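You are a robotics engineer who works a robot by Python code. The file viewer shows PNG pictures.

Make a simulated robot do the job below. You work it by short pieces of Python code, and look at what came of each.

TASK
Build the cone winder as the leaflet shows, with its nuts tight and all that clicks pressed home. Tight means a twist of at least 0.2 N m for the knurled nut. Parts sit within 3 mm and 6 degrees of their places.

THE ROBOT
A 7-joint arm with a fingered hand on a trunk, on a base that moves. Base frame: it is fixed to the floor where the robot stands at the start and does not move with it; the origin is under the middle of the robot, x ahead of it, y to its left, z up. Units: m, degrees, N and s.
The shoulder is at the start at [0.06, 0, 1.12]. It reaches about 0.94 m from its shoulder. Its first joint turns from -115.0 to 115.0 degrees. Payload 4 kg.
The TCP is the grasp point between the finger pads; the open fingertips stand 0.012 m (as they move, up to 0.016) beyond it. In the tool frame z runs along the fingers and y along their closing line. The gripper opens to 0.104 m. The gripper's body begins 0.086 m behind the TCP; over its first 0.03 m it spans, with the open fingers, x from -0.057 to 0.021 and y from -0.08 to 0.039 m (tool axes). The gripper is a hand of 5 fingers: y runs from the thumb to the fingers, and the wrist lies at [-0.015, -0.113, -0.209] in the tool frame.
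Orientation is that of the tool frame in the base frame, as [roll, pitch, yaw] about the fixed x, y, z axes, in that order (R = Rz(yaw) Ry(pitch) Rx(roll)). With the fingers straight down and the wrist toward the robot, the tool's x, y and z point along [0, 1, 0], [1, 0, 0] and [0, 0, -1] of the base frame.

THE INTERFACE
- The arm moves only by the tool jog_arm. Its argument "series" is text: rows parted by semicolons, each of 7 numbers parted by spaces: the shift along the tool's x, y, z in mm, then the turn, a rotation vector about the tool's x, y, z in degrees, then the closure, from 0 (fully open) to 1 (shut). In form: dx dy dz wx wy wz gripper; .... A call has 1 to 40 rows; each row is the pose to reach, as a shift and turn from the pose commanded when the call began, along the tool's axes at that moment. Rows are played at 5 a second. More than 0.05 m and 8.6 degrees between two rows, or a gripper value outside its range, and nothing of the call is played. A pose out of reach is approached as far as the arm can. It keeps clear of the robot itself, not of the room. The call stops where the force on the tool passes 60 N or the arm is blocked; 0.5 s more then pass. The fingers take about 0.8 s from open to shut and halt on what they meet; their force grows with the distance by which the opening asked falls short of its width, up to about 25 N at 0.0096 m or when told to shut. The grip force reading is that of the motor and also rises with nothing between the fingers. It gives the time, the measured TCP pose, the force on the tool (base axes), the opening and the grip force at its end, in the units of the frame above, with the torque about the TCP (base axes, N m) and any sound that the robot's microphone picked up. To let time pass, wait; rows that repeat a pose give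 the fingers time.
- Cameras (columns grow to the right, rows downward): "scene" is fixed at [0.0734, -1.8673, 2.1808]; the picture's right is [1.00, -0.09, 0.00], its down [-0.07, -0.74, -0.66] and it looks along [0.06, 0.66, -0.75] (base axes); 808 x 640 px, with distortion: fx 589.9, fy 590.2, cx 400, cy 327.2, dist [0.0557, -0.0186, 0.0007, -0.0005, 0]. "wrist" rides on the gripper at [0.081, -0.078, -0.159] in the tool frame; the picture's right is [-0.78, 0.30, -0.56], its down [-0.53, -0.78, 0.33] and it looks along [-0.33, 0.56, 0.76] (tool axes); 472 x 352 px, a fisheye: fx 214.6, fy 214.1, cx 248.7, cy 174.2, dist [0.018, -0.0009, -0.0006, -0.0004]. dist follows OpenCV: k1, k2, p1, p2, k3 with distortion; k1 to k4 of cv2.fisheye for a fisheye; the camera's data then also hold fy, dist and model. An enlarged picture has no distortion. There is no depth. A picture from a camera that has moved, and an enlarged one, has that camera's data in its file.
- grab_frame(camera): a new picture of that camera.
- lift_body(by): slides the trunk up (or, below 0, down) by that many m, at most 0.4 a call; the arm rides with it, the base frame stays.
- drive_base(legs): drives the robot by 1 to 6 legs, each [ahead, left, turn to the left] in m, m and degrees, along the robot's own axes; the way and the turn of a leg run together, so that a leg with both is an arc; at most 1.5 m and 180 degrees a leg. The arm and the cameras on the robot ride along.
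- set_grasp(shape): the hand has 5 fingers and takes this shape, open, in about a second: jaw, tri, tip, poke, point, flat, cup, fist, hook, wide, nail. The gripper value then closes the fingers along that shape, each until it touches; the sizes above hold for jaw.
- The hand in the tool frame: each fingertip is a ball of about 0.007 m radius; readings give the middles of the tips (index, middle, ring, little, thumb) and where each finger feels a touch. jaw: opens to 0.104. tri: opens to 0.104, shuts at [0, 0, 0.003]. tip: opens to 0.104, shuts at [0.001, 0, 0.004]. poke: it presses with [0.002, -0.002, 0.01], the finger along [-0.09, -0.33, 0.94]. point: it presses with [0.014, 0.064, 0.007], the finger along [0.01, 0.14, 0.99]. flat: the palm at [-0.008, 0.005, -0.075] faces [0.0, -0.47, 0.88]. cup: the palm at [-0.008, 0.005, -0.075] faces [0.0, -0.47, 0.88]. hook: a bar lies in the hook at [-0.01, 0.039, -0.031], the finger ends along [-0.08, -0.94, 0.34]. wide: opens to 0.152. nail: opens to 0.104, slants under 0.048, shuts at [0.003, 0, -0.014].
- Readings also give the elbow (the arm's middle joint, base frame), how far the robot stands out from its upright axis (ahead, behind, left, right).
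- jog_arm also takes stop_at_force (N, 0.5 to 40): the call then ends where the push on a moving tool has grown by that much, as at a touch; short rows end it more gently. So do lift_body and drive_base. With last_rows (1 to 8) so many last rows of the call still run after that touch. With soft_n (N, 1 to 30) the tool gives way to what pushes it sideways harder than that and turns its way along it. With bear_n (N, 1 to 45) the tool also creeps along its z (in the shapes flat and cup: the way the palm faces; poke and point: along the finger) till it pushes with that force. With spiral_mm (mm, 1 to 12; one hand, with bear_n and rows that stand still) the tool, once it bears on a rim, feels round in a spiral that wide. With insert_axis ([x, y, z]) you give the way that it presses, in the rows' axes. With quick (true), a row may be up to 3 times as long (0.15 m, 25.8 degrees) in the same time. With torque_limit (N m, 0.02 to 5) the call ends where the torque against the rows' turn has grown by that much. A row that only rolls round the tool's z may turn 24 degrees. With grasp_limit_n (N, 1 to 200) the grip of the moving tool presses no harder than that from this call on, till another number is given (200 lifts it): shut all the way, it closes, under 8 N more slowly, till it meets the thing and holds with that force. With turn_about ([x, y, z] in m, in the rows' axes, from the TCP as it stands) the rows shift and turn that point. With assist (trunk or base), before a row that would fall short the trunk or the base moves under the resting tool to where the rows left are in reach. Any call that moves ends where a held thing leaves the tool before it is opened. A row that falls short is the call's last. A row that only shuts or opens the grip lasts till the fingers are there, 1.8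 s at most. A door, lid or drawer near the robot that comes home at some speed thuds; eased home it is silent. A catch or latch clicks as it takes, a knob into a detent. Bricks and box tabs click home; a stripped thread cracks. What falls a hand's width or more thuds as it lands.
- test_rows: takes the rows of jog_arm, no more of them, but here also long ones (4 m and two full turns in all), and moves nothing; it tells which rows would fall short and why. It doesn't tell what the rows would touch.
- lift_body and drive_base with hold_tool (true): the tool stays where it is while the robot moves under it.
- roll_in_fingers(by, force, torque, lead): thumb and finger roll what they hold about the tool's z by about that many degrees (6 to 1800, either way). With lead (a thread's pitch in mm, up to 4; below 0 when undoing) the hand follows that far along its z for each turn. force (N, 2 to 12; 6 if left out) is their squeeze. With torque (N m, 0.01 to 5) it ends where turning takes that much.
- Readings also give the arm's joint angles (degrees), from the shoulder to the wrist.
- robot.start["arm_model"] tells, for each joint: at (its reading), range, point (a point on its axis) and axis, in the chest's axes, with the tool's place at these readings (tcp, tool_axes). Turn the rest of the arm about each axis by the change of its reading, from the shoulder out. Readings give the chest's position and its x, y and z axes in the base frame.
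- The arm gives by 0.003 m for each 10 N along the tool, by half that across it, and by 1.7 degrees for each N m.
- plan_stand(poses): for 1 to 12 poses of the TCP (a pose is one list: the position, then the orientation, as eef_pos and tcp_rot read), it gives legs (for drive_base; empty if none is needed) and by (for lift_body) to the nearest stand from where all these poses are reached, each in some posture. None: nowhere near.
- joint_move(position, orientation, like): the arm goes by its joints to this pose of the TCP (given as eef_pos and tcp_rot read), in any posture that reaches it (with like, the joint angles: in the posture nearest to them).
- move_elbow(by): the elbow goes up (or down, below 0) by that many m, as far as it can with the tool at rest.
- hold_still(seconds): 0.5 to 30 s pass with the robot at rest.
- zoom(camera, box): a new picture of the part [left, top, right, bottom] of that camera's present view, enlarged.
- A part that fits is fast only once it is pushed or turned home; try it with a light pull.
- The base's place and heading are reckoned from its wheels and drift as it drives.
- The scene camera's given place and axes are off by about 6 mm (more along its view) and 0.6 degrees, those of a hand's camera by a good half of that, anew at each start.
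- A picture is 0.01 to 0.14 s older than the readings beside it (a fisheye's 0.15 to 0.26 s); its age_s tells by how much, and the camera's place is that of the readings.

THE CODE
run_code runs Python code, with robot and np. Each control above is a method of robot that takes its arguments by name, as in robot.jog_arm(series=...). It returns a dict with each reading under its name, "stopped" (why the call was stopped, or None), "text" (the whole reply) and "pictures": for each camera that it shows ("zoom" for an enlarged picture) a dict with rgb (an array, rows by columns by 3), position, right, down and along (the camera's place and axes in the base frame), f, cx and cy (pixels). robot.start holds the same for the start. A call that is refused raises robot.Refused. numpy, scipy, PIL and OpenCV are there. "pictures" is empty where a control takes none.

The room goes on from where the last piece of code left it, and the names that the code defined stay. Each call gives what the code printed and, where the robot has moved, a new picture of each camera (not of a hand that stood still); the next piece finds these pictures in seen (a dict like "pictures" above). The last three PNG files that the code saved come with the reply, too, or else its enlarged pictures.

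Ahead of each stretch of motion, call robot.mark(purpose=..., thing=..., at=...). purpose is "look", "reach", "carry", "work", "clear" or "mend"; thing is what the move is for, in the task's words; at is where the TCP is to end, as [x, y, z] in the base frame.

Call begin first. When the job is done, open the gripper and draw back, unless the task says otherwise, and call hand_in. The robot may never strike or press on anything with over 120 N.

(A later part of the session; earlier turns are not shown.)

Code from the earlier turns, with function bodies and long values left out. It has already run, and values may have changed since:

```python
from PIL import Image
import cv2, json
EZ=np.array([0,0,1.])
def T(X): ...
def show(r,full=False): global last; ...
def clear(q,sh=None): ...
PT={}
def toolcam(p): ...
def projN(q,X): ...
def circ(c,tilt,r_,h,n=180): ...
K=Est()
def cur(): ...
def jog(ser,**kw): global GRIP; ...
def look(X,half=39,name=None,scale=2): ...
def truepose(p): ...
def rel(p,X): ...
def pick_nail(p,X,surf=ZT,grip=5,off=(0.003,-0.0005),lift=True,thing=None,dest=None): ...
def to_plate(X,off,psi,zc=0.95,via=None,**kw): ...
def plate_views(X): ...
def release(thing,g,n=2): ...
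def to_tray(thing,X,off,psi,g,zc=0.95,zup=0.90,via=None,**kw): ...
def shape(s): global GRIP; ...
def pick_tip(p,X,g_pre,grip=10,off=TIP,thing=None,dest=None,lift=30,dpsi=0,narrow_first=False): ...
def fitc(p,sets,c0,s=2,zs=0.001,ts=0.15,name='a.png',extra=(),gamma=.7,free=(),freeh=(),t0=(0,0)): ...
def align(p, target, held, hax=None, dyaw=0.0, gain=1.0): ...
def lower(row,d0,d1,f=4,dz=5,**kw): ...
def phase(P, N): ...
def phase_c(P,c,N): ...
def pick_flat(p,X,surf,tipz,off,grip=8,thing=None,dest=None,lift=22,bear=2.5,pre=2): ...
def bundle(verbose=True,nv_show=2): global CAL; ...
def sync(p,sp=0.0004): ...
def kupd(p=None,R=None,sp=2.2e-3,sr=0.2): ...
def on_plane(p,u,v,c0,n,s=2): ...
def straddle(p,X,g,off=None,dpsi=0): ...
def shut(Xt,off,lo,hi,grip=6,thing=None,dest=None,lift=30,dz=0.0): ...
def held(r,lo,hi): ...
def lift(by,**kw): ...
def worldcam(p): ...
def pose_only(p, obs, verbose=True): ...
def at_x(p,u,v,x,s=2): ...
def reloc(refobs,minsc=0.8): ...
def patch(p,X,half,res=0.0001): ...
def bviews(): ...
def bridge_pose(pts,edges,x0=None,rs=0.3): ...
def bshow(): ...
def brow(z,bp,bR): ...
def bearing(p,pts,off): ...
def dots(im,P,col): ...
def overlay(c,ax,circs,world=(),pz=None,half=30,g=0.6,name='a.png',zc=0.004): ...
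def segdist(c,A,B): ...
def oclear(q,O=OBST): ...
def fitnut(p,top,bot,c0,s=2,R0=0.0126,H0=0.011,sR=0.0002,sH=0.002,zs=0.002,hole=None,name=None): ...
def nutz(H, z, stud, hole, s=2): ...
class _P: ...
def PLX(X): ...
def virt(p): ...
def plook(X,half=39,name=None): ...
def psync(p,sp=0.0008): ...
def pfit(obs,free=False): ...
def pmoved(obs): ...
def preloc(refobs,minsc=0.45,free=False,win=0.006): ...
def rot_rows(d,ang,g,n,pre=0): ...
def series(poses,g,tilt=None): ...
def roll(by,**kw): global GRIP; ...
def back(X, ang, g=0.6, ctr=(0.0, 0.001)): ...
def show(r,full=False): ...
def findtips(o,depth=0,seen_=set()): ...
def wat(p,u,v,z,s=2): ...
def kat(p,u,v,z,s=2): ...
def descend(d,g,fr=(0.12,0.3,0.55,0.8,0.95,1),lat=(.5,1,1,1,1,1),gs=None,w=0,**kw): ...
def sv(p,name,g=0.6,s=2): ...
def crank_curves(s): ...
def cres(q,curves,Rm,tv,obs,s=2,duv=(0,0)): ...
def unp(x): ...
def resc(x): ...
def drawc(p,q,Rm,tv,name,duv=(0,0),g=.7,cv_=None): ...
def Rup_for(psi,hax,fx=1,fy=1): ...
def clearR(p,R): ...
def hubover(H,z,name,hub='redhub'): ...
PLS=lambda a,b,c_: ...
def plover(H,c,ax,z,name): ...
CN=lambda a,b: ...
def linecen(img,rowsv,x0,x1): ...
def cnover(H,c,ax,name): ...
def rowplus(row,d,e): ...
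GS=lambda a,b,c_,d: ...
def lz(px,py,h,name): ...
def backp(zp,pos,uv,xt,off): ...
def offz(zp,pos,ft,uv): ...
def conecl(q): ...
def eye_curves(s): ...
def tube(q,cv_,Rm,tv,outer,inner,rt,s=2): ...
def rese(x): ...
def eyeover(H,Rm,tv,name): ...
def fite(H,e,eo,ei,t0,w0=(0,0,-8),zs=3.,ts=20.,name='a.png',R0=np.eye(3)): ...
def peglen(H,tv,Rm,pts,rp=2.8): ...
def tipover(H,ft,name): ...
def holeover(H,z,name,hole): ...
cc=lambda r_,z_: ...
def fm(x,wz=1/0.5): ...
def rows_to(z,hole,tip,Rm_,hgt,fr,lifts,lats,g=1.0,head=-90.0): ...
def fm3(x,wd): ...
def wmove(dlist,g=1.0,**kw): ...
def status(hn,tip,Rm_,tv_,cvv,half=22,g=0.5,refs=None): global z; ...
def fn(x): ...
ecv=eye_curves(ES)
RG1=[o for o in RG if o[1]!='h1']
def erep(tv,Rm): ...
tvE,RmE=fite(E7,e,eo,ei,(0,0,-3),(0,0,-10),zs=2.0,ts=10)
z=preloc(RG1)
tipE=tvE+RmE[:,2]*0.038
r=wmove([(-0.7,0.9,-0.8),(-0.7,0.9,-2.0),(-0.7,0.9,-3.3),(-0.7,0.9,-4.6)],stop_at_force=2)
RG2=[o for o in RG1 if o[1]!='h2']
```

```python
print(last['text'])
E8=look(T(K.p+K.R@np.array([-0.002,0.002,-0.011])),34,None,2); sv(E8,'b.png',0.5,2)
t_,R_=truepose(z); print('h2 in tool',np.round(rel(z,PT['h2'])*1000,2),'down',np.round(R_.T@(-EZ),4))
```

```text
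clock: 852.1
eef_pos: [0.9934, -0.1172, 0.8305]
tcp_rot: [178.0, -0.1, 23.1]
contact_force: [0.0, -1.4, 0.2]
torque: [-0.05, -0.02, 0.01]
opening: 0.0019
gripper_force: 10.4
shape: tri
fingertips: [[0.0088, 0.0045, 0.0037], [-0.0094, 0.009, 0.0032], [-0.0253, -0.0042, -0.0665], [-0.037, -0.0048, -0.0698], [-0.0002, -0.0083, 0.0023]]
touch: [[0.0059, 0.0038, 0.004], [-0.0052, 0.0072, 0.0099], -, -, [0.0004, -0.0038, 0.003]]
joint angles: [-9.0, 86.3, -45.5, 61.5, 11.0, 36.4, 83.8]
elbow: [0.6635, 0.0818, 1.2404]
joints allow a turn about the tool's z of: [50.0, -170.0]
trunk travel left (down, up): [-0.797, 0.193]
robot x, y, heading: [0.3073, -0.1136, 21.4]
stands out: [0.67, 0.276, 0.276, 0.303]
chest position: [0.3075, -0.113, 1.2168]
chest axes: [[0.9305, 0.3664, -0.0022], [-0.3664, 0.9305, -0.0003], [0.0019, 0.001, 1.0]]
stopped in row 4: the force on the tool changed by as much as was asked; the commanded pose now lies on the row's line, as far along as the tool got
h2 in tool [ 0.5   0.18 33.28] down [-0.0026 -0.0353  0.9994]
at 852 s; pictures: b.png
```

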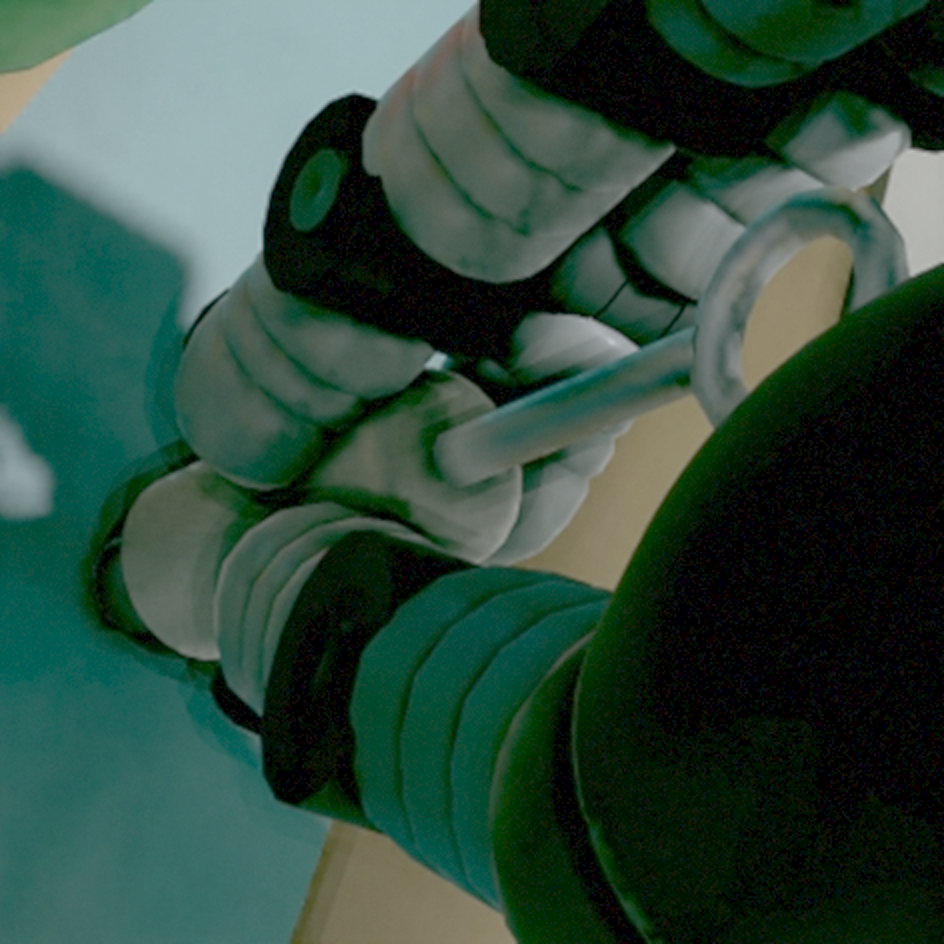

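```python
e=dict(T=[(435,371),(462,377),(485,393),(522,480),(518,520),(505,545),(485,562)],B=[(165,477),(138,497),(124,530),(122,570),(133,605),(155,637),(185,657),(210,660)])
eo=[(716,428),(698,400),(691,360),(697,310),(715,268),(740,235),(775,207),(815,188),(855,190),(885,212),(903,245),(907,275)]
ei=[(751,392),(742,365),(745,325),(762,290),(790,258),(822,238),(845,243),(853,270)]
tvF,RmF=fite(E8,e,eo,ei,(0,0,-4),(0,0,-10),zs=2.0,ts=10); holeover(E8,z,'a.png','h2'); erep(tvF,RmF); print('tip',np.round((tvF+RmF[:,2]*0.0378)*1000,2))
for zt in (-3,-4,-5):
    tv_,Rm_=fite(E8,e,eo,ei,(0,0,zt),(0,0,-10),zs=0.05,ts=10,name=None); print('   at pinch',np.round((tv_+Rm_[:,2]*(0.0036-tv_[2]))*1000,2),'tip',np.round((tv_+Rm_[:,2]*0.0378)*1000,2))
```

```text
top [-1.03  2.08 -6.11] rot [  5.13   3.85 -12.1 ] sd [0.55 0.57 1.02 0.41 0.35 1.51] rms 1.12 axis [ 0.057 -0.096  0.994]
ring heading -75.6 axis world [ 0.058  0.063 -0.996] base centre tool [ 0.67 -0.77 23.5 ]
tip [ 1.13 -1.54 31.45]
top [-2.68  3.82 -3.01] rot [ 6.39  4.6  -9.84] sd [0.08 0.07 0.05 0.18 0.22 1.56] rms 1.30 axis [ 0.07  -0.118  0.991]
   at pinch [-2.21  3.05  3.54] tip [-0.03 -0.62 34.44]
top [-2.16  3.26 -4.  ] rot [  5.99   4.36 -10.62] sd [0.07 0.06 0.05 0.17 0.21 1.47] rms 1.20 axis [ 0.066 -0.111  0.992]
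   at pinch [-1.66  2.42  3.54] tip [ 0.33 -0.92 33.48]
top [-1.62  2.7  -5.  ] rot [  5.58   4.12 -11.32] sd [0.06 0.06 0.05 0.16 0.2  1.43] rms 1.13 axis [ 0.062 -0.104  0.993]
   at pinch [-1.09  1.81  3.54] tip [ 0.71 -1.21 32.52]
at 852 s; pictures: a.png
```

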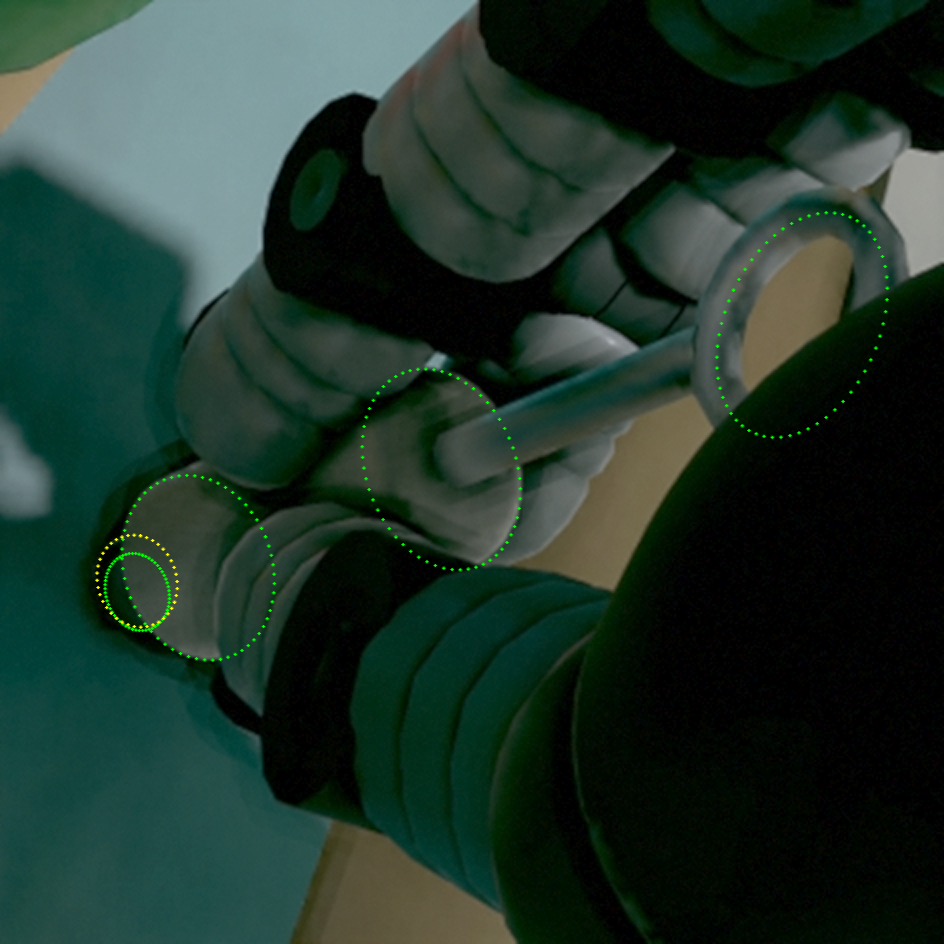

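```python
t_,R_=truepose(z)
ringc=rel(z,PT['h1']+np.array([0,0,0.0623])); print('ring 1 centre in tool',np.round(ringc*1000,1))
E9=look(T(K.p+K.R@np.array([0.005,-0.04,-0.04])),62,None,2); sv(E9,'b.png',0.45,2)
q_=toolcam(E9); im=cv2.imread('b.png')[:,:,::-1].copy()
for xx,col in ((0,(255,0,0)),(0.012,(255,255,0))):
    for yy in (-0.03,-0.04,-0.05):
        dots(im,projN(q_,np.array([[xx,yy,zz_] for zz_ in np.arange(-0.09,0.001,0.01)])),col)
Image.fromarray(im).save('a.png')
```

```text
ring 1 centre in tool [  3.  -59.7 -31.1]
at 852 s; pictures: b.png, a.png
```

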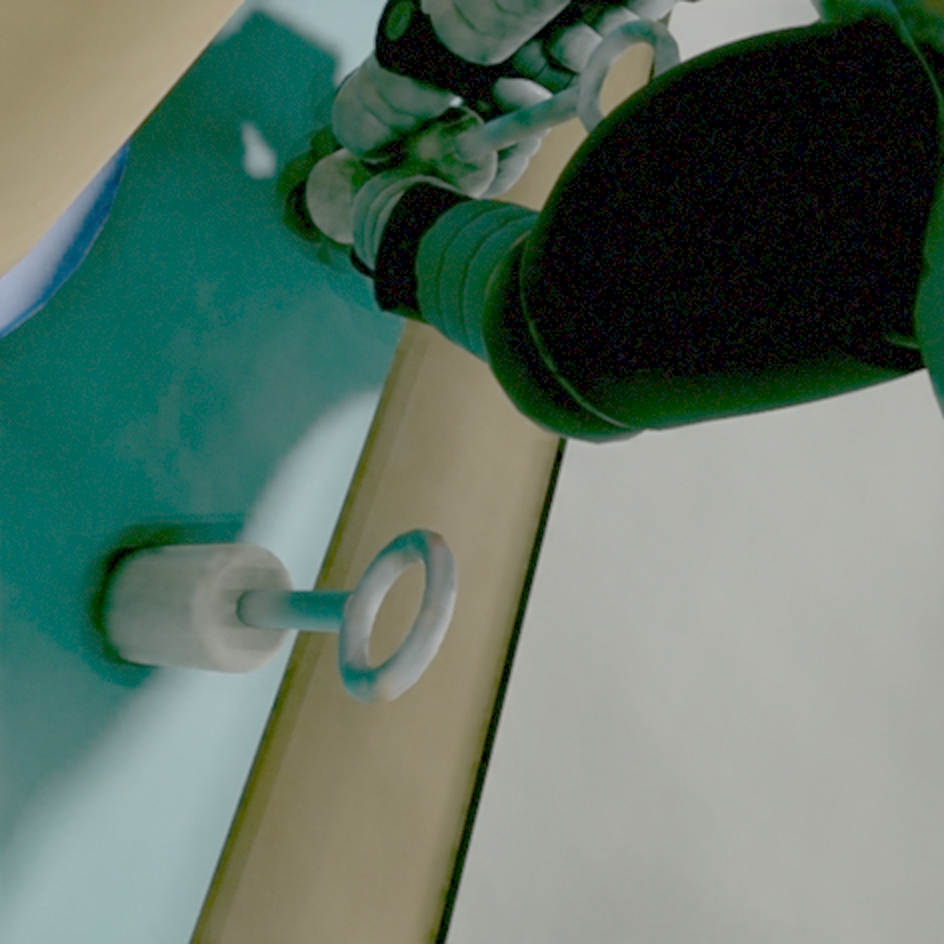

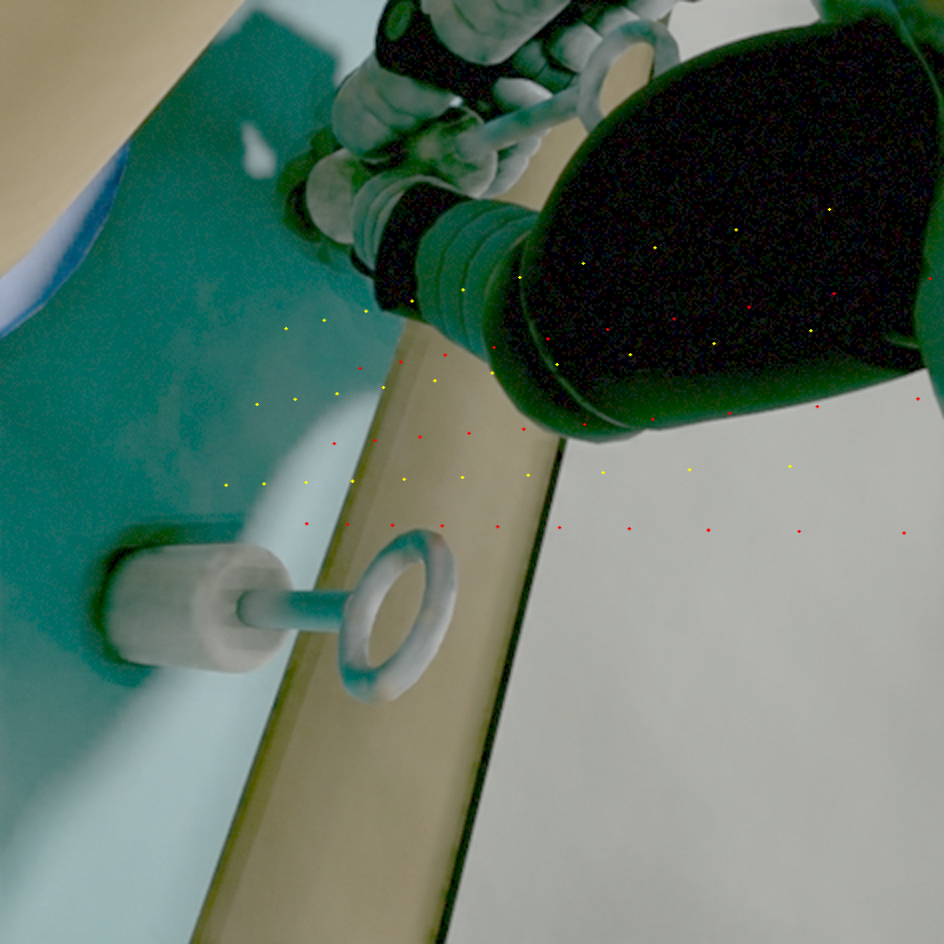

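```python
tipF=np.array([0.33,-0.92,33.48])/1000; tvF,RmF=fite(E8,e,eo,ei,(0,0,-4),(0,0,-10),zs=0.05,ts=10,name=None)
r=wmove([(0.1,-0.6,-0.8),(0.1,-0.7,-2.1),(0.1,-0.6,-3.5)],stop_at_force=2.5); print(r['fingertips'],r.get('touch'))
H=status('h2',tipF,RmF,tvF,ecv,half=22,refs=RG2)
```

```text
top [-2.16  3.26 -4.  ] rot [  5.99   4.36 -10.62] sd [0.07 0.06 0.05 0.17 0.21 1.47] rms 1.20 axis [ 0.066 -0.111  0.992]
t 853.5 T [ 0.8823 -0.4737  0.8291] psi -88.4 zax [ 0.001 -0.031] F [-0.1 -0.7  0.2] M [-0.04  0.01 -0.05] op 0.0022 gf 10.2 stop stopped in row 3: the force on the tool changed by as much as was asked; the commanded pose now lies on the row's line, as far along as the tool got
   EXTRA {'stopped in row 3': "the force on the tool changed by as much as was asked; the commanded pose now lies on the row's line, as far along as the tool got"}
   est [  0.882   -0.4746   0.829  -88.4081] innov mm [0.3 1.1 5.2]
[[0.0088, 0.0045, 0.0037], [-0.0083, 0.0077, 0.004], [-0.0253, -0.0042, -0.0665], [-0.037, -0.0048, -0.0698], [0.0017, -0.0087, 0.0019]] [[0.0057, 0.0039, 0.0035], [-0.005, 0.0059, 0.01], None, None, [0.0004, -0.0046, 0.0033]]
   pose E mm [ 0.  -1.1 -1.7] deg [-0.02  0.   -0.02] {'cBL': 0.04, 'ten_t': 0.14, 'cFR': 0.08, 'sL_t': 0.07}
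hole-tip (a,b,z) [-0.31  0.12  0.48]
at 853 s; pictures: scene, wrist, a.png, b.png
```

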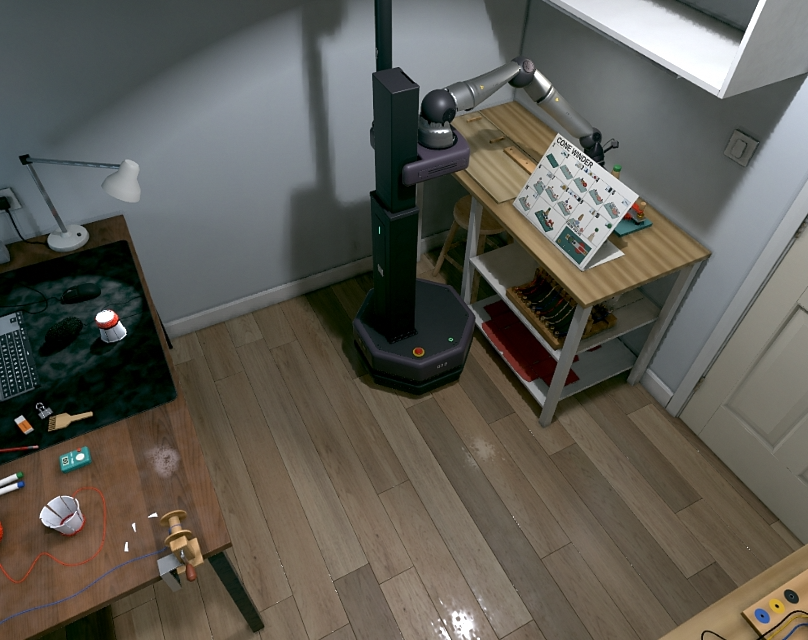

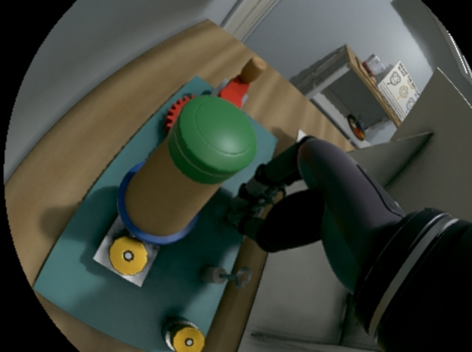

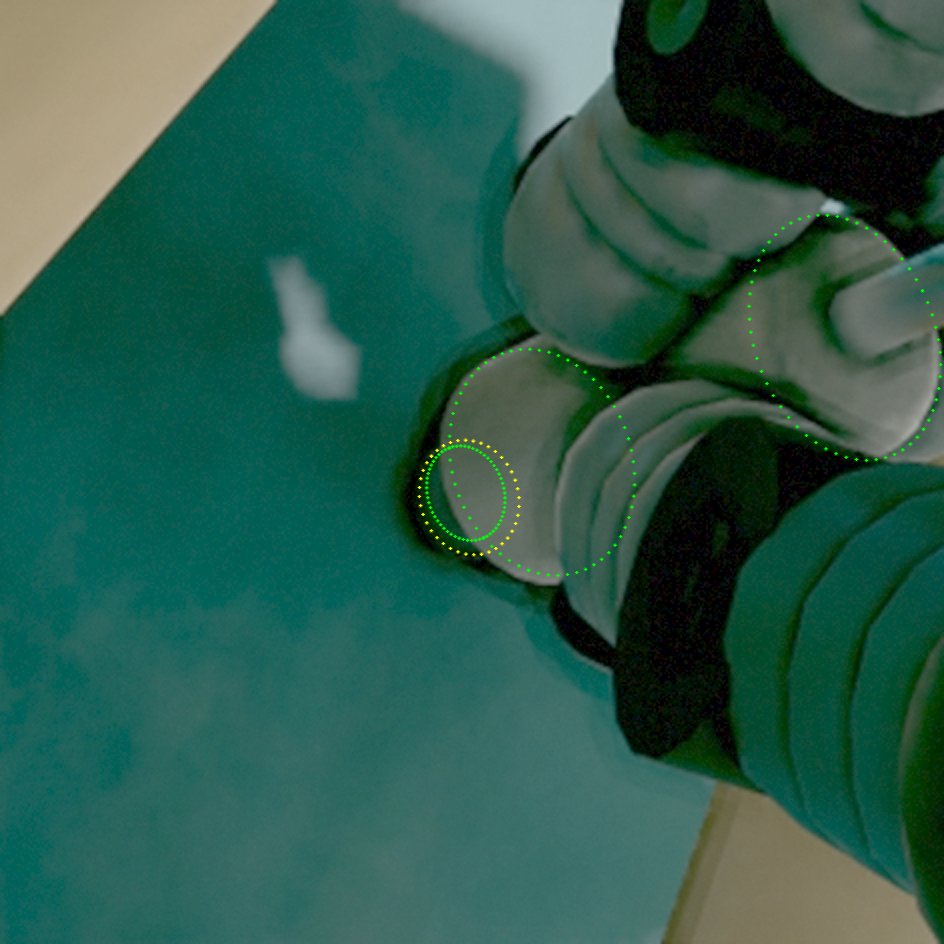

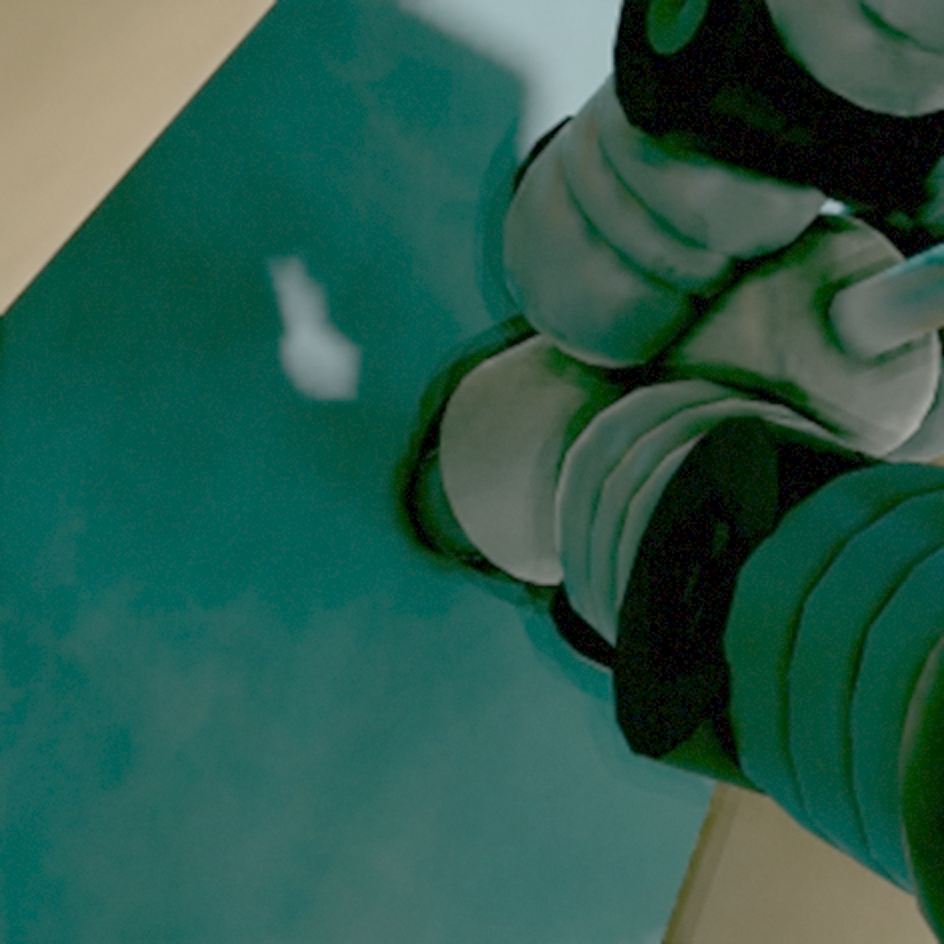

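```python
def avgpic(X,half=22,n=8):
    ps=[look(X,half,None,2) for _ in range(n)]; p=dict(ps[0]); p['rgb']=np.mean([x['rgb'].astype(float) for x in ps],0); return p
def crop(p,c,h,name,lo=0,hi=60,ov=None,s=8):
    u,v=c; im=p['rgb'].mean(2) if False else p['rgb'][...,1]
    M=np.array([[s,0,-(u-h)*s+(s-1)/2],[0,s,-(v-h)*s+(s-1)/2]],float)
    rgb=cv2.warpAffine(p['rgb'].astype(np.float32),M,(2*h*s,2*h*s),flags=cv2.INTER_CUBIC)
    rgb=(255*np.clip((rgb-lo)/(hi-lo),0,1)**0.6).astype(np.uint8)
    if ov:
        for C,col in ov:
            for x,y in C: cv2.circle(rgb,(int(round(x*s+M[0,2])),int(round(y*s+M[1,2]))),1,col,-1)
    Image.fromarray(rgb).save(name)
Xh=T(K.p+K.R@np.array([0,0,0.030])); A=avgpic(Xh); qA=toolcam(A); hA=rel(z,PT['h2']); cA=projN(qA,hA); print(cA,hA*1000,A['rgb'].shape)
t_,R_=truepose(z); vz=R_.T@(-EZ); hc=projN(qA,circ(hA,(-vz[1],vz[0]),0.00355,0,40))
crop(A,(int(cA[0])+10,int(cA[1])),60,'b.png',0,45); crop(A,(int(cA[0])+10,int(cA[1])),60,'a.png',0,45,[(hc,(255,255,0))])
```

```text
[242.7183 248.0432] [ 0.0205 -1.0324 32.9945] (472, 472, 3)
at 853 s; pictures: b.png, a.png
```

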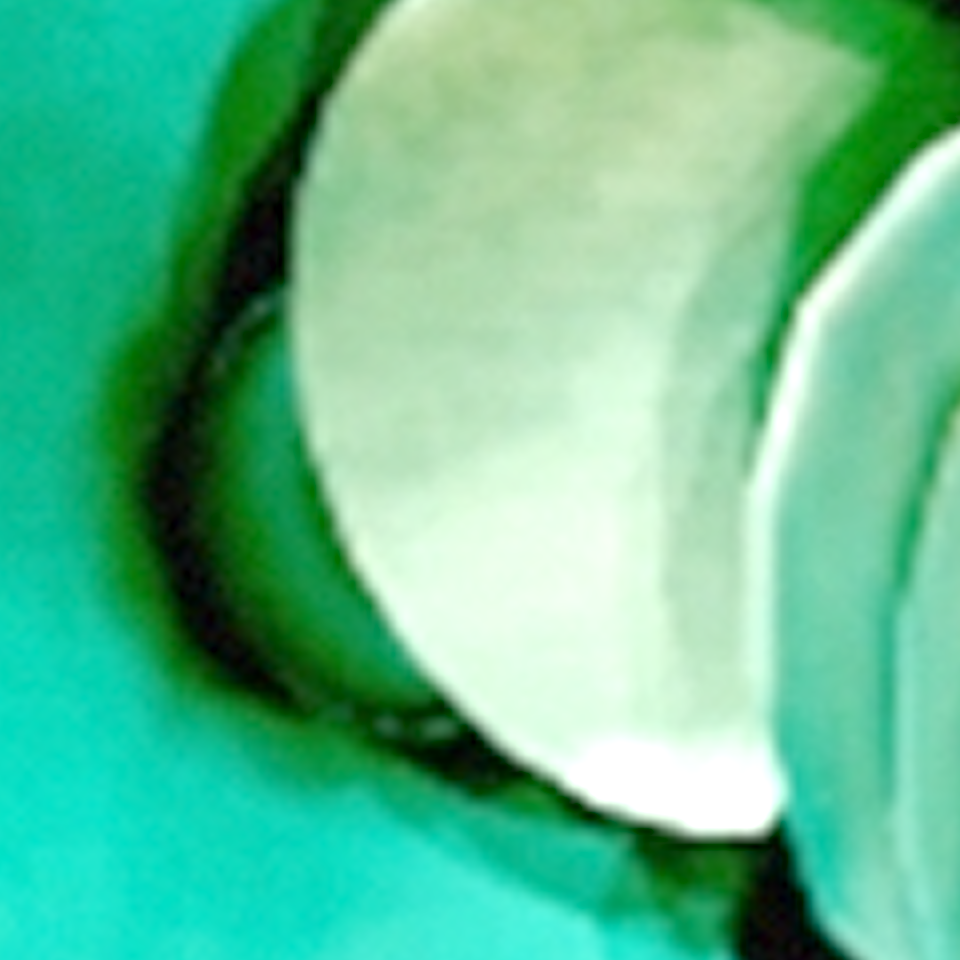

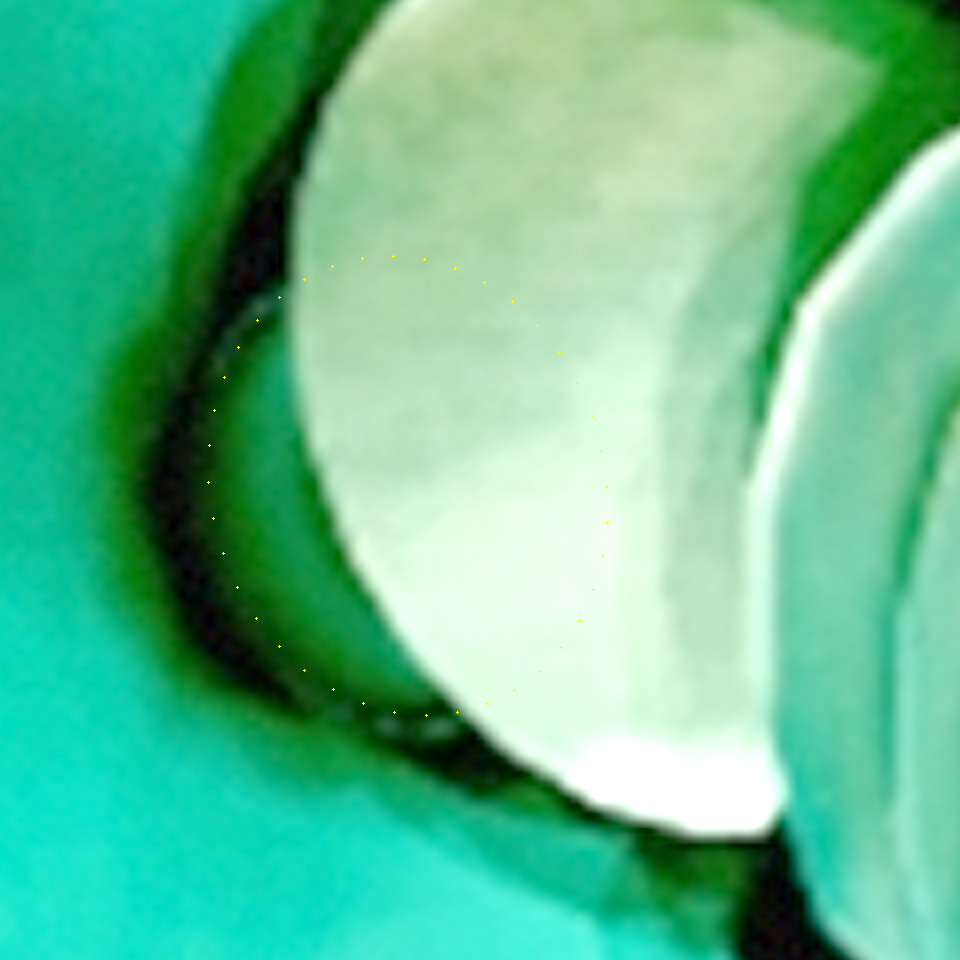

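```python
r=wmove([(-0.5,-0.9,-0.1),(-0.6,-1.0,-0.6),(-0.6,-0.9,-1.8),(-0.5,-0.8,-3.2)],stop_at_force=2.5); print(r['fingertips'],r.get('touch'))
H=status('h2',tipF,RmF,tvF,ecv,half=22,refs=RG2)
```

```text
t 855.4 T [ 0.8815 -0.4741  0.8251] psi -88.5 zax [ 0.003 -0.035] F [-1.1 -2.6  1.6] M [-0.03  0.01  0.02] op 0.0021 gf 10.6 stop None
   est [  0.8819  -0.4759   0.8241 -88.414 ] innov mm [-0.4  2.1  1.1]
[[0.0088, 0.0045, 0.0037], [-0.0085, 0.0089, 0.0041], [-0.0253, -0.0042, -0.0665], [-0.037, -0.0048, -0.0698], [-0.0001, -0.0079, 0.0016]] [[0.0058, 0.0039, 0.0035], [-0.0056, 0.0066, 0.0102], None, None, [0.0007, -0.005, 0.0037]]
   pose E mm [ 0.4 -1.3 -1.4] deg [-0.   -0.   -0.09] {'cBL': 0.03, 'ten_t': 0.14, 'cFR': 0.05, 'sL_t': 0.08}
hole-tip (a,b,z) [-0.12  0.8   3.36]
at 855 s; pictures: scene, wrist, a.png, b.png
```

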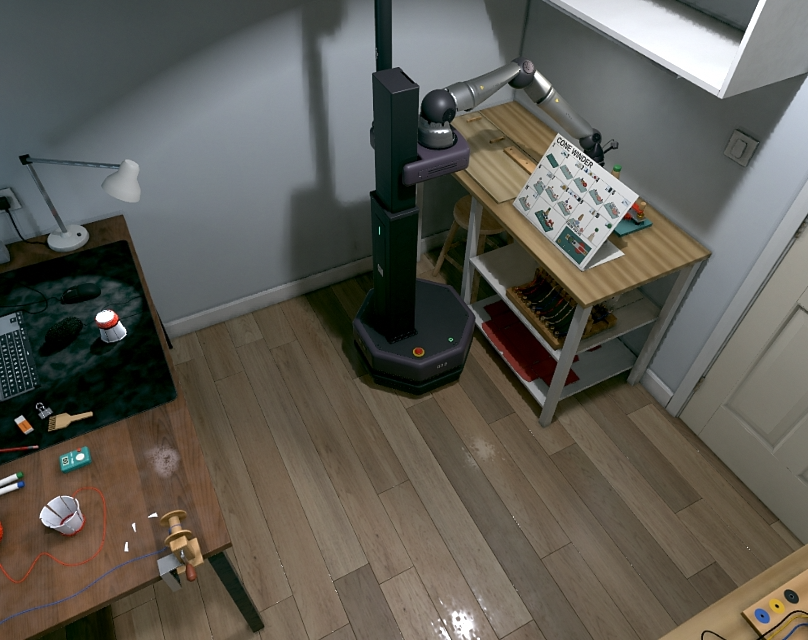

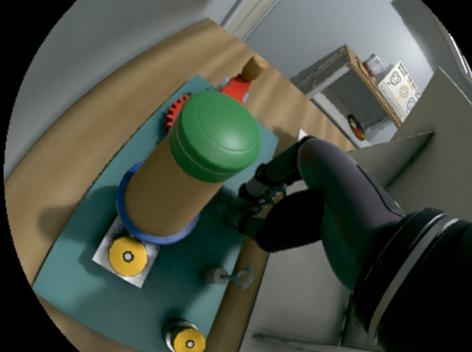

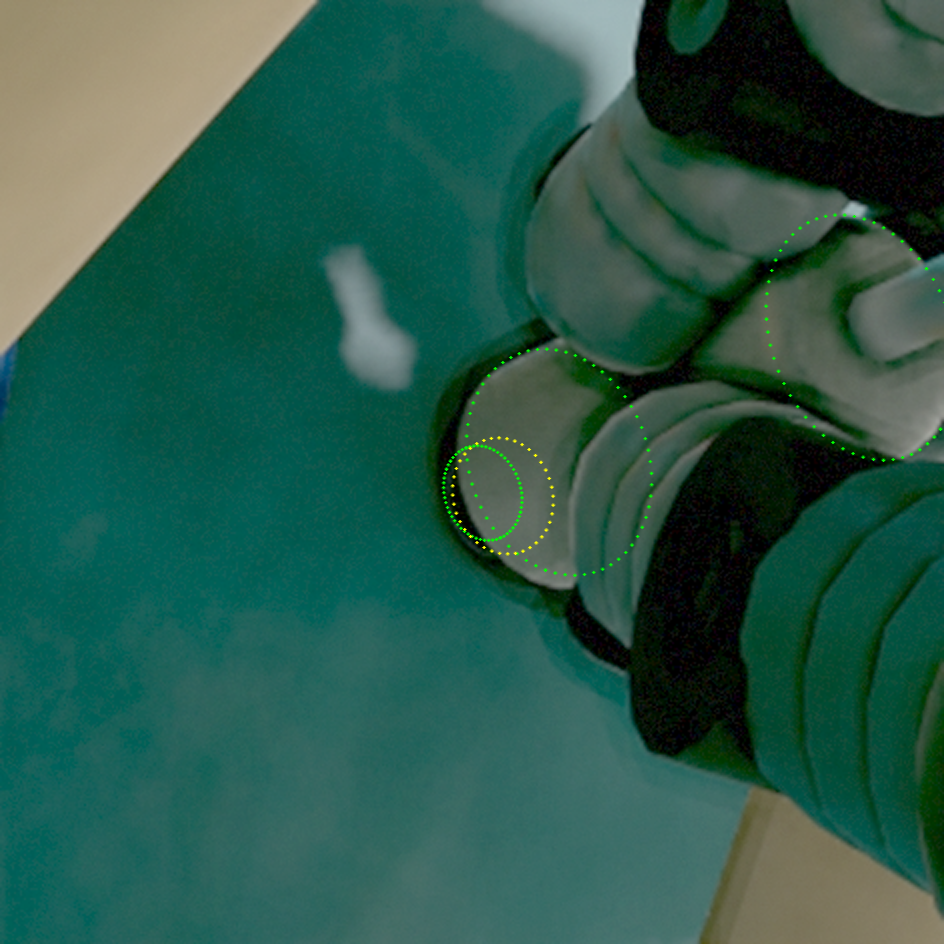

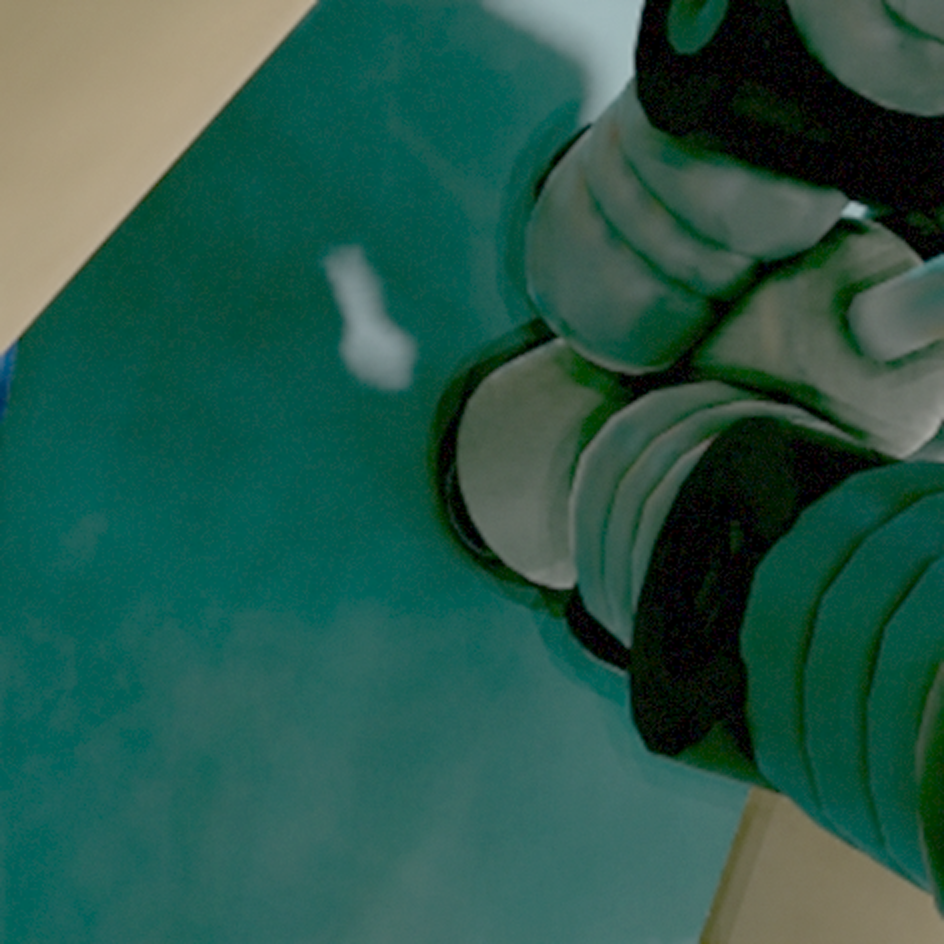

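```python
E10=avgpic(T(K.p+K.R@np.array([-0.002,0.002,-0.011])),34,4); sv(E10,'b.png',0.45,2)
t_,R_=truepose(z); print('h2 in tool',np.round(rel(z,PT['h2'])*1000,2),'down',np.round(R_.T@(-EZ),4))
```

```text
h2 in tool [ 0.25 -1.6  30.09] down [-0.0025 -0.0365  0.9993]
at 855 s; pictures: b.png
```

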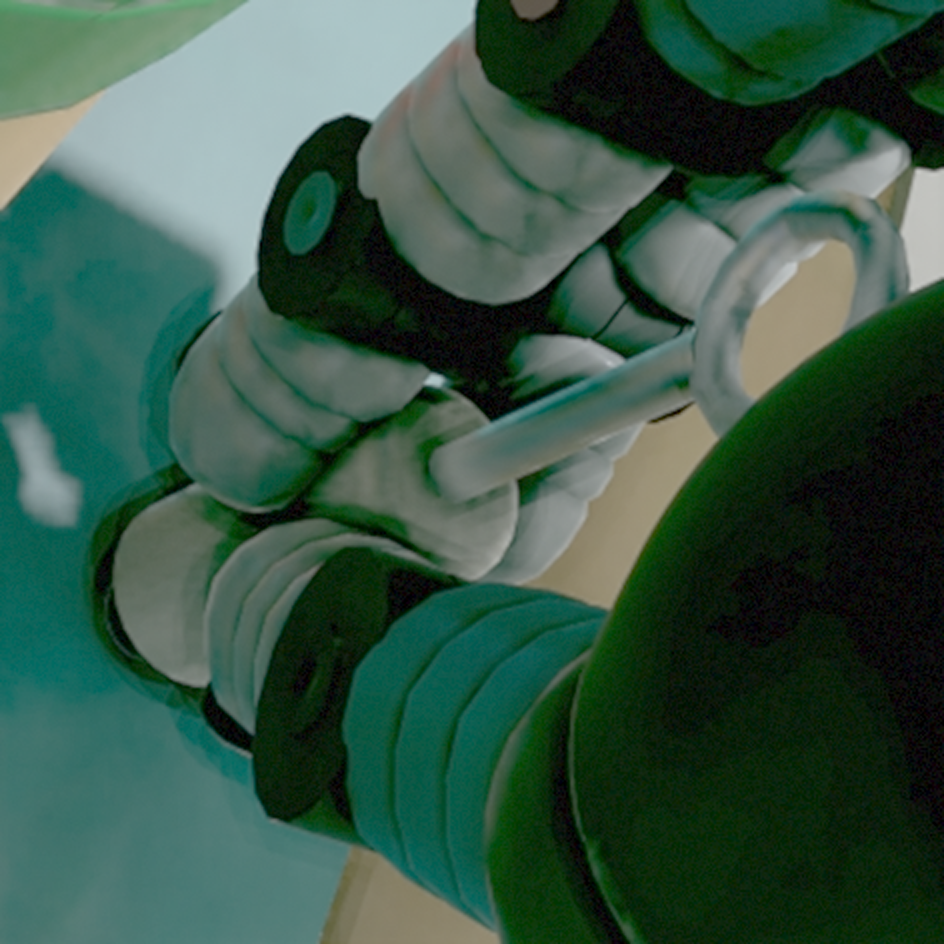

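```python
e=dict(T=[(432,388),(458,393),(480,410),(518,495),(515,535),(503,562),(482,578)],B=[(150,507),(127,528),(114,560),(114,600),(125,635),(148,665),(178,683),(200,686)])
eo=[(720,437),(700,408),(692,370),(696,320),(713,275),(740,240),(775,210),(815,193),(858,195),(888,217),(905,250),(909,290)]
ei=[(754,400),(743,378),(743,335),(760,298),(795,265),(830,241),(850,250),(856,280),(845,330)]
tvG,RmG=fite(E10,e,eo,ei,(0,0,-4),(0,0,-10),zs=1.0,ts=10); holeover(E10,z,'a.png','h2'); erep(tvG,RmG); print('tip',np.round((tvG+RmG[:,2]*0.0378)*1000,2))
for zt in (-3,-4,-5):
    tv_,Rm_=fite(E10,e,eo,ei,(0,0,zt),(0,0,-10),zs=0.05,ts=10,name=None); erep(tv_,Rm_); print('   at pinch',np.round((tv_+Rm_[:,2]*(0.0036-tv_[2]))*1000,2),'at plate',np.round((tv_+Rm_[:,2]*(0.0301-tv_[2])/Rm_[2,2])*1000,2))
```

```text
top [-1.6   2.72 -4.61] rot [ 7.83  4.18 -7.46] sd [0.4  0.41 0.73 0.31 0.32 1.27] rms 1.33 axis [ 0.064 -0.141  0.988]
ring heading -80.1 axis world [ 0.062  0.107 -0.992] base centre tool [ 0.29 -1.47 24.83]
tip [ 0.8  -2.59 32.74]
top [-1.04  4.18 -3.  ] rot [10.04  1.56 -5.29] sd [0.15 0.17 0.05 0.42 0.44 1.41] rms 8.06 axis [ 0.019 -0.175  0.984]
ring heading -82.4 axis world [ 0.016  0.14  -0.99 ] base centre tool [-0.47 -1.04 26.33]
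   at pinch [-0.91  3.02  3.5 ] at plate [-0.4  -1.72 30.1 ]
top [-1.93  3.06 -4.  ] rot [ 8.06  4.38 -7.44] sd [0.07 0.06 0.05 0.15 0.18 1.18] rms 1.38 axis [ 0.067 -0.145  0.987]
ring heading -80.1 axis world [ 0.065  0.111 -0.992] base centre tool [ 0.06 -1.25 25.42]
   at pinch [-1.42  1.96  3.5 ] at plate [ 0.38 -1.94 30.1 ]
top [-1.39  2.51 -5.  ] rot [ 7.7   4.03 -7.34] sd [0.07 0.07 0.05 0.16 0.18 1.24] rms 1.31 axis [ 0.061 -0.138  0.989]
ring heading -80.3 axis world [ 0.06   0.104 -0.993] base centre tool [ 0.44 -1.61 24.46]
   at pinch [-0.86  1.32  3.5 ] at plate [ 0.79 -2.39 30.1 ]
at 855 s; pictures: a.png
```

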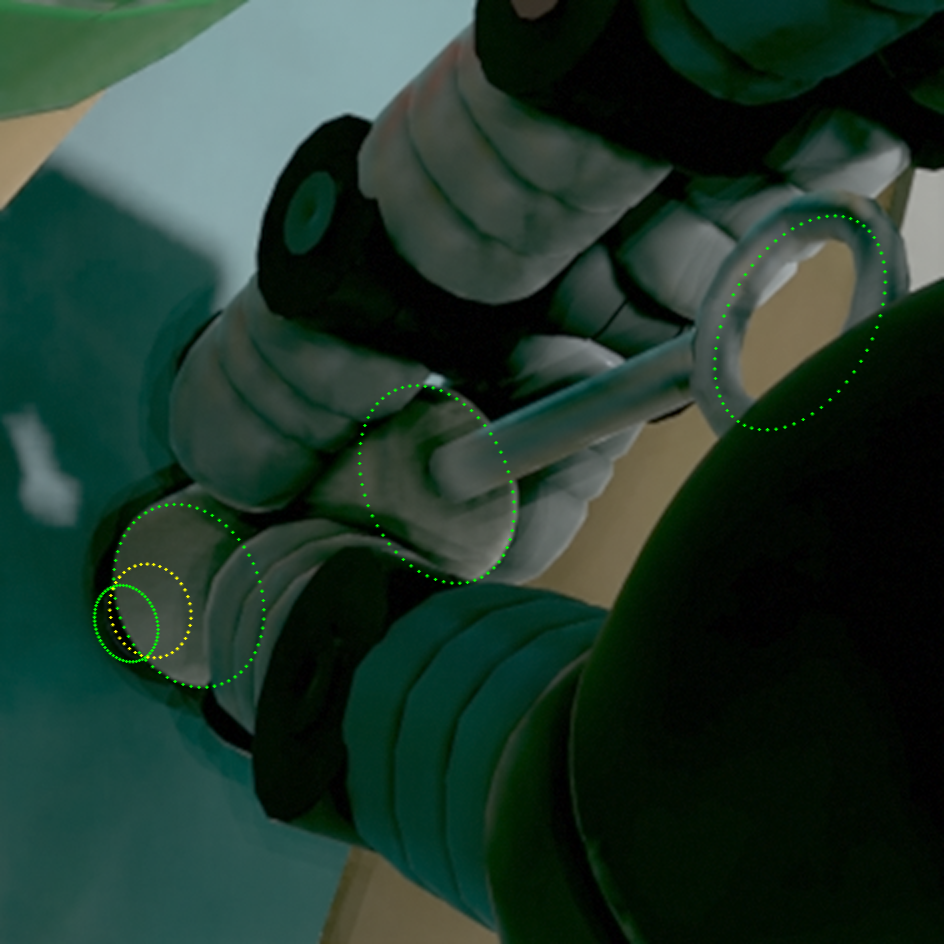

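```python
r=jog('0.4 -0.7 0.8 -0.7 -0.7 2.7 1; 0.8 -1.4 2.0 -1.4 -1.3 5.4 1; 1.1 -2.0 3.3 -2 -1.9 8 1; 1.1 -2.0 3.3 -2 -1.9 8 1',grasp_limit_n=7,stop_at_force=5); print(r['fingertips'],r.get('touch'))
z=preloc(RG2); t_,R_=truepose(z); print('h2 in tool',np.round(rel(z,PT['h2'])*1000,2),'down',np.round(R_.T@(-EZ),4))
E11=avgpic(T(K.p+K.R@np.array([-0.002,0.002,-0.011])),34,3); sv(E11,'b.png',0.45,2)
```

```text
t 856.6 T [ 0.8826 -0.4709  0.8222] psi -96.5 zax [-0.036 -0.07 ] F [-0.7 -2.5  0.9] M [-0.08  0.04  0.03] op 0.0019 gf 7.0 stop None
   est [  0.8832  -0.4737   0.8211 -96.4187] innov mm [-0.6  3.2  1.3]
[[0.0088, 0.0045, 0.0037], [-0.0085, 0.0089, 0.0041], [-0.0253, -0.0042, -0.0665], [-0.037, -0.0048, -0.0698], [-0.0006, -0.009, 0.002]] [[0.0057, 0.0047, 0.0054], [-0.0055, 0.0069, 0.01], None, None, [-0.0004, -0.0035, 0.0026]]
   lost cFR 0.15
   pose E mm [ 0.1 -1.7 -0.1] deg [0.02 0.03 0.19] {'cBL': 0.15, 'ten_t': 0.02, 'sL_t': 0.09}
h2 in tool [ 0.25  0.7  26.91] down [ 0.0253 -0.0729  0.997 ]
at 857 s; pictures: scene, wrist, b.png
```

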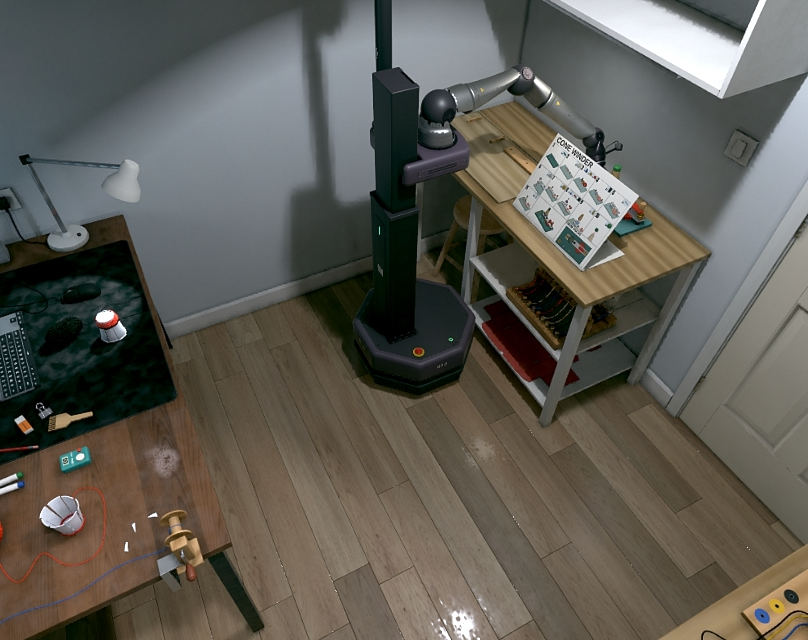

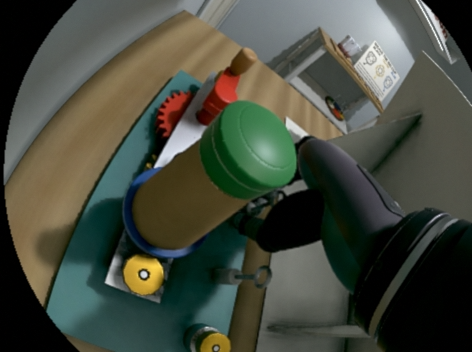

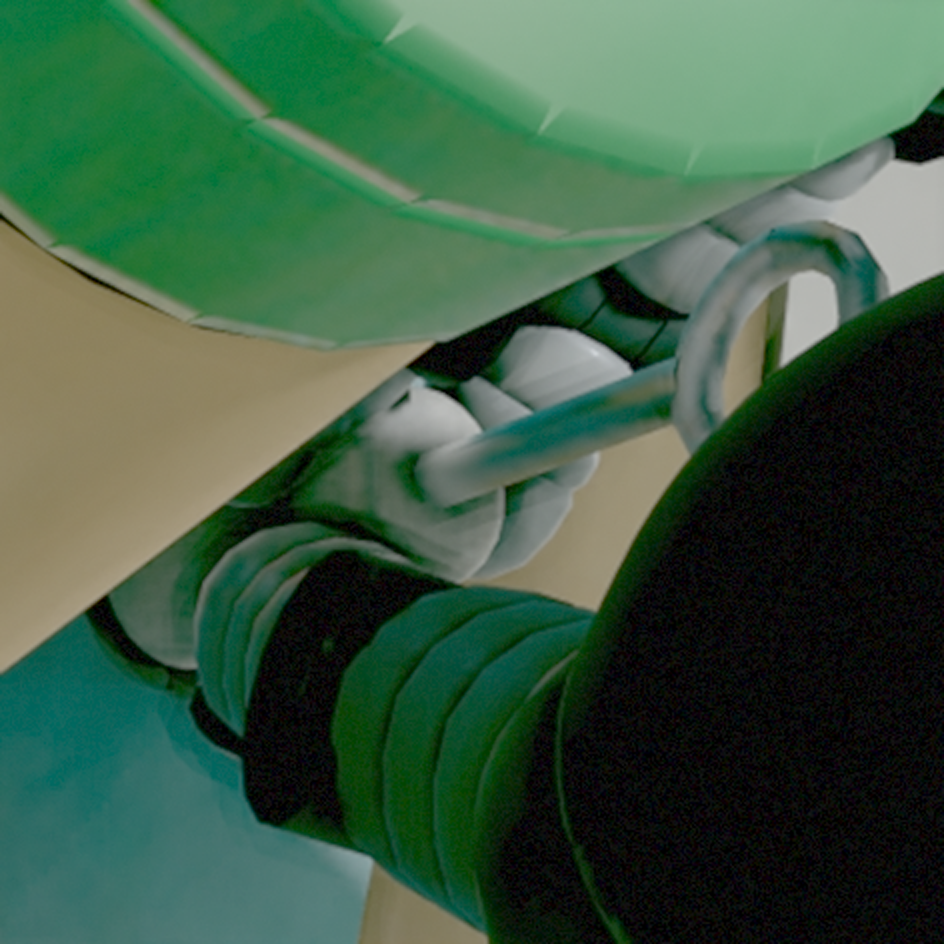

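```python
e=dict(T=[(420,387),(445,395),(468,413),(503,495),(500,535),(488,560),(465,579)],B=[(110,600),(120,625),(140,648),(165,665),(190,669)])
eo=[(692,455),(677,428),(672,395),(678,345),(692,310),(715,275),(745,245),(780,225),(820,221),(857,235),(882,268),(888,295)]
ei=[(724,418),(722,390),(728,350),(745,318),(772,290),(800,272),(825,275),(837,295),(838,325)]
tvH,RmH=fite(E11,e,eo,ei,(-1.5,2.5,-4),(5,3,-7),zs=1.0,ts=10); holeover(E11,z,'a.png','h2'); erep(tvH,RmH)
for zt in (-3,-4,-5):
    tv_,Rm_=fite(E11,e,eo,ei,(-1.5,2.5,zt),(5,3,-7),zs=0.05,ts=10,name=None); erep(tv_,Rm_)
print('force tool',np.round(K.R.T@np.array(last['contact_force']),2))
print([round(float(c),3) for c in conecl(cur())], np.round(clear(cur()),3))
```

```text
top [-1.74  2.44 -4.57] rot [ 4.22  4.04 -9.55] sd [0.5  0.5  0.88 0.37 0.28 1.31] rms 0.79 axis [ 0.064 -0.079  0.995]
ring heading -86.0 axis world [ 0.039  0.002 -0.999] base centre tool [ 0.17  0.09 25.07]
top [-2.62  3.33 -3.  ] rot [ 4.84  4.36 -8.61] sd [0.09 0.07 0.05 0.17 0.23 1.23] rms 0.88 axis [ 0.069 -0.09   0.994]
ring heading -86.9 axis world [ 0.045  0.013 -0.999] base centre tool [-0.56  0.66 26.6 ]
top [-2.06  2.76 -4.  ] rot [ 4.44  4.16 -9.21] sd [0.08 0.07 0.05 0.16 0.22 1.22] rms 0.81 axis [ 0.066 -0.083  0.994]
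ring heading -86.3 axis world [ 0.041  0.006 -0.999] base centre tool [-0.09  0.29 25.63]
top [-1.5  2.2 -5. ] rot [ 4.04  3.97 -9.91] sd [0.08 0.06 0.05 0.15 0.21 1.23] rms 0.78 axis [ 0.063 -0.076  0.995]
ring heading -85.7 axis world [ 0.038 -0.    -0.999] base centre tool [ 0.37 -0.07 24.65]
force tool [-0.42  2.65 -0.7 ]
[0.05, 0.081, 0.047, 0.027, 0.025, 0.037, 0.09, 0.02] [0.027 0.08  0.635 0.124 0.077]
at 857 s; pictures: a.png
```

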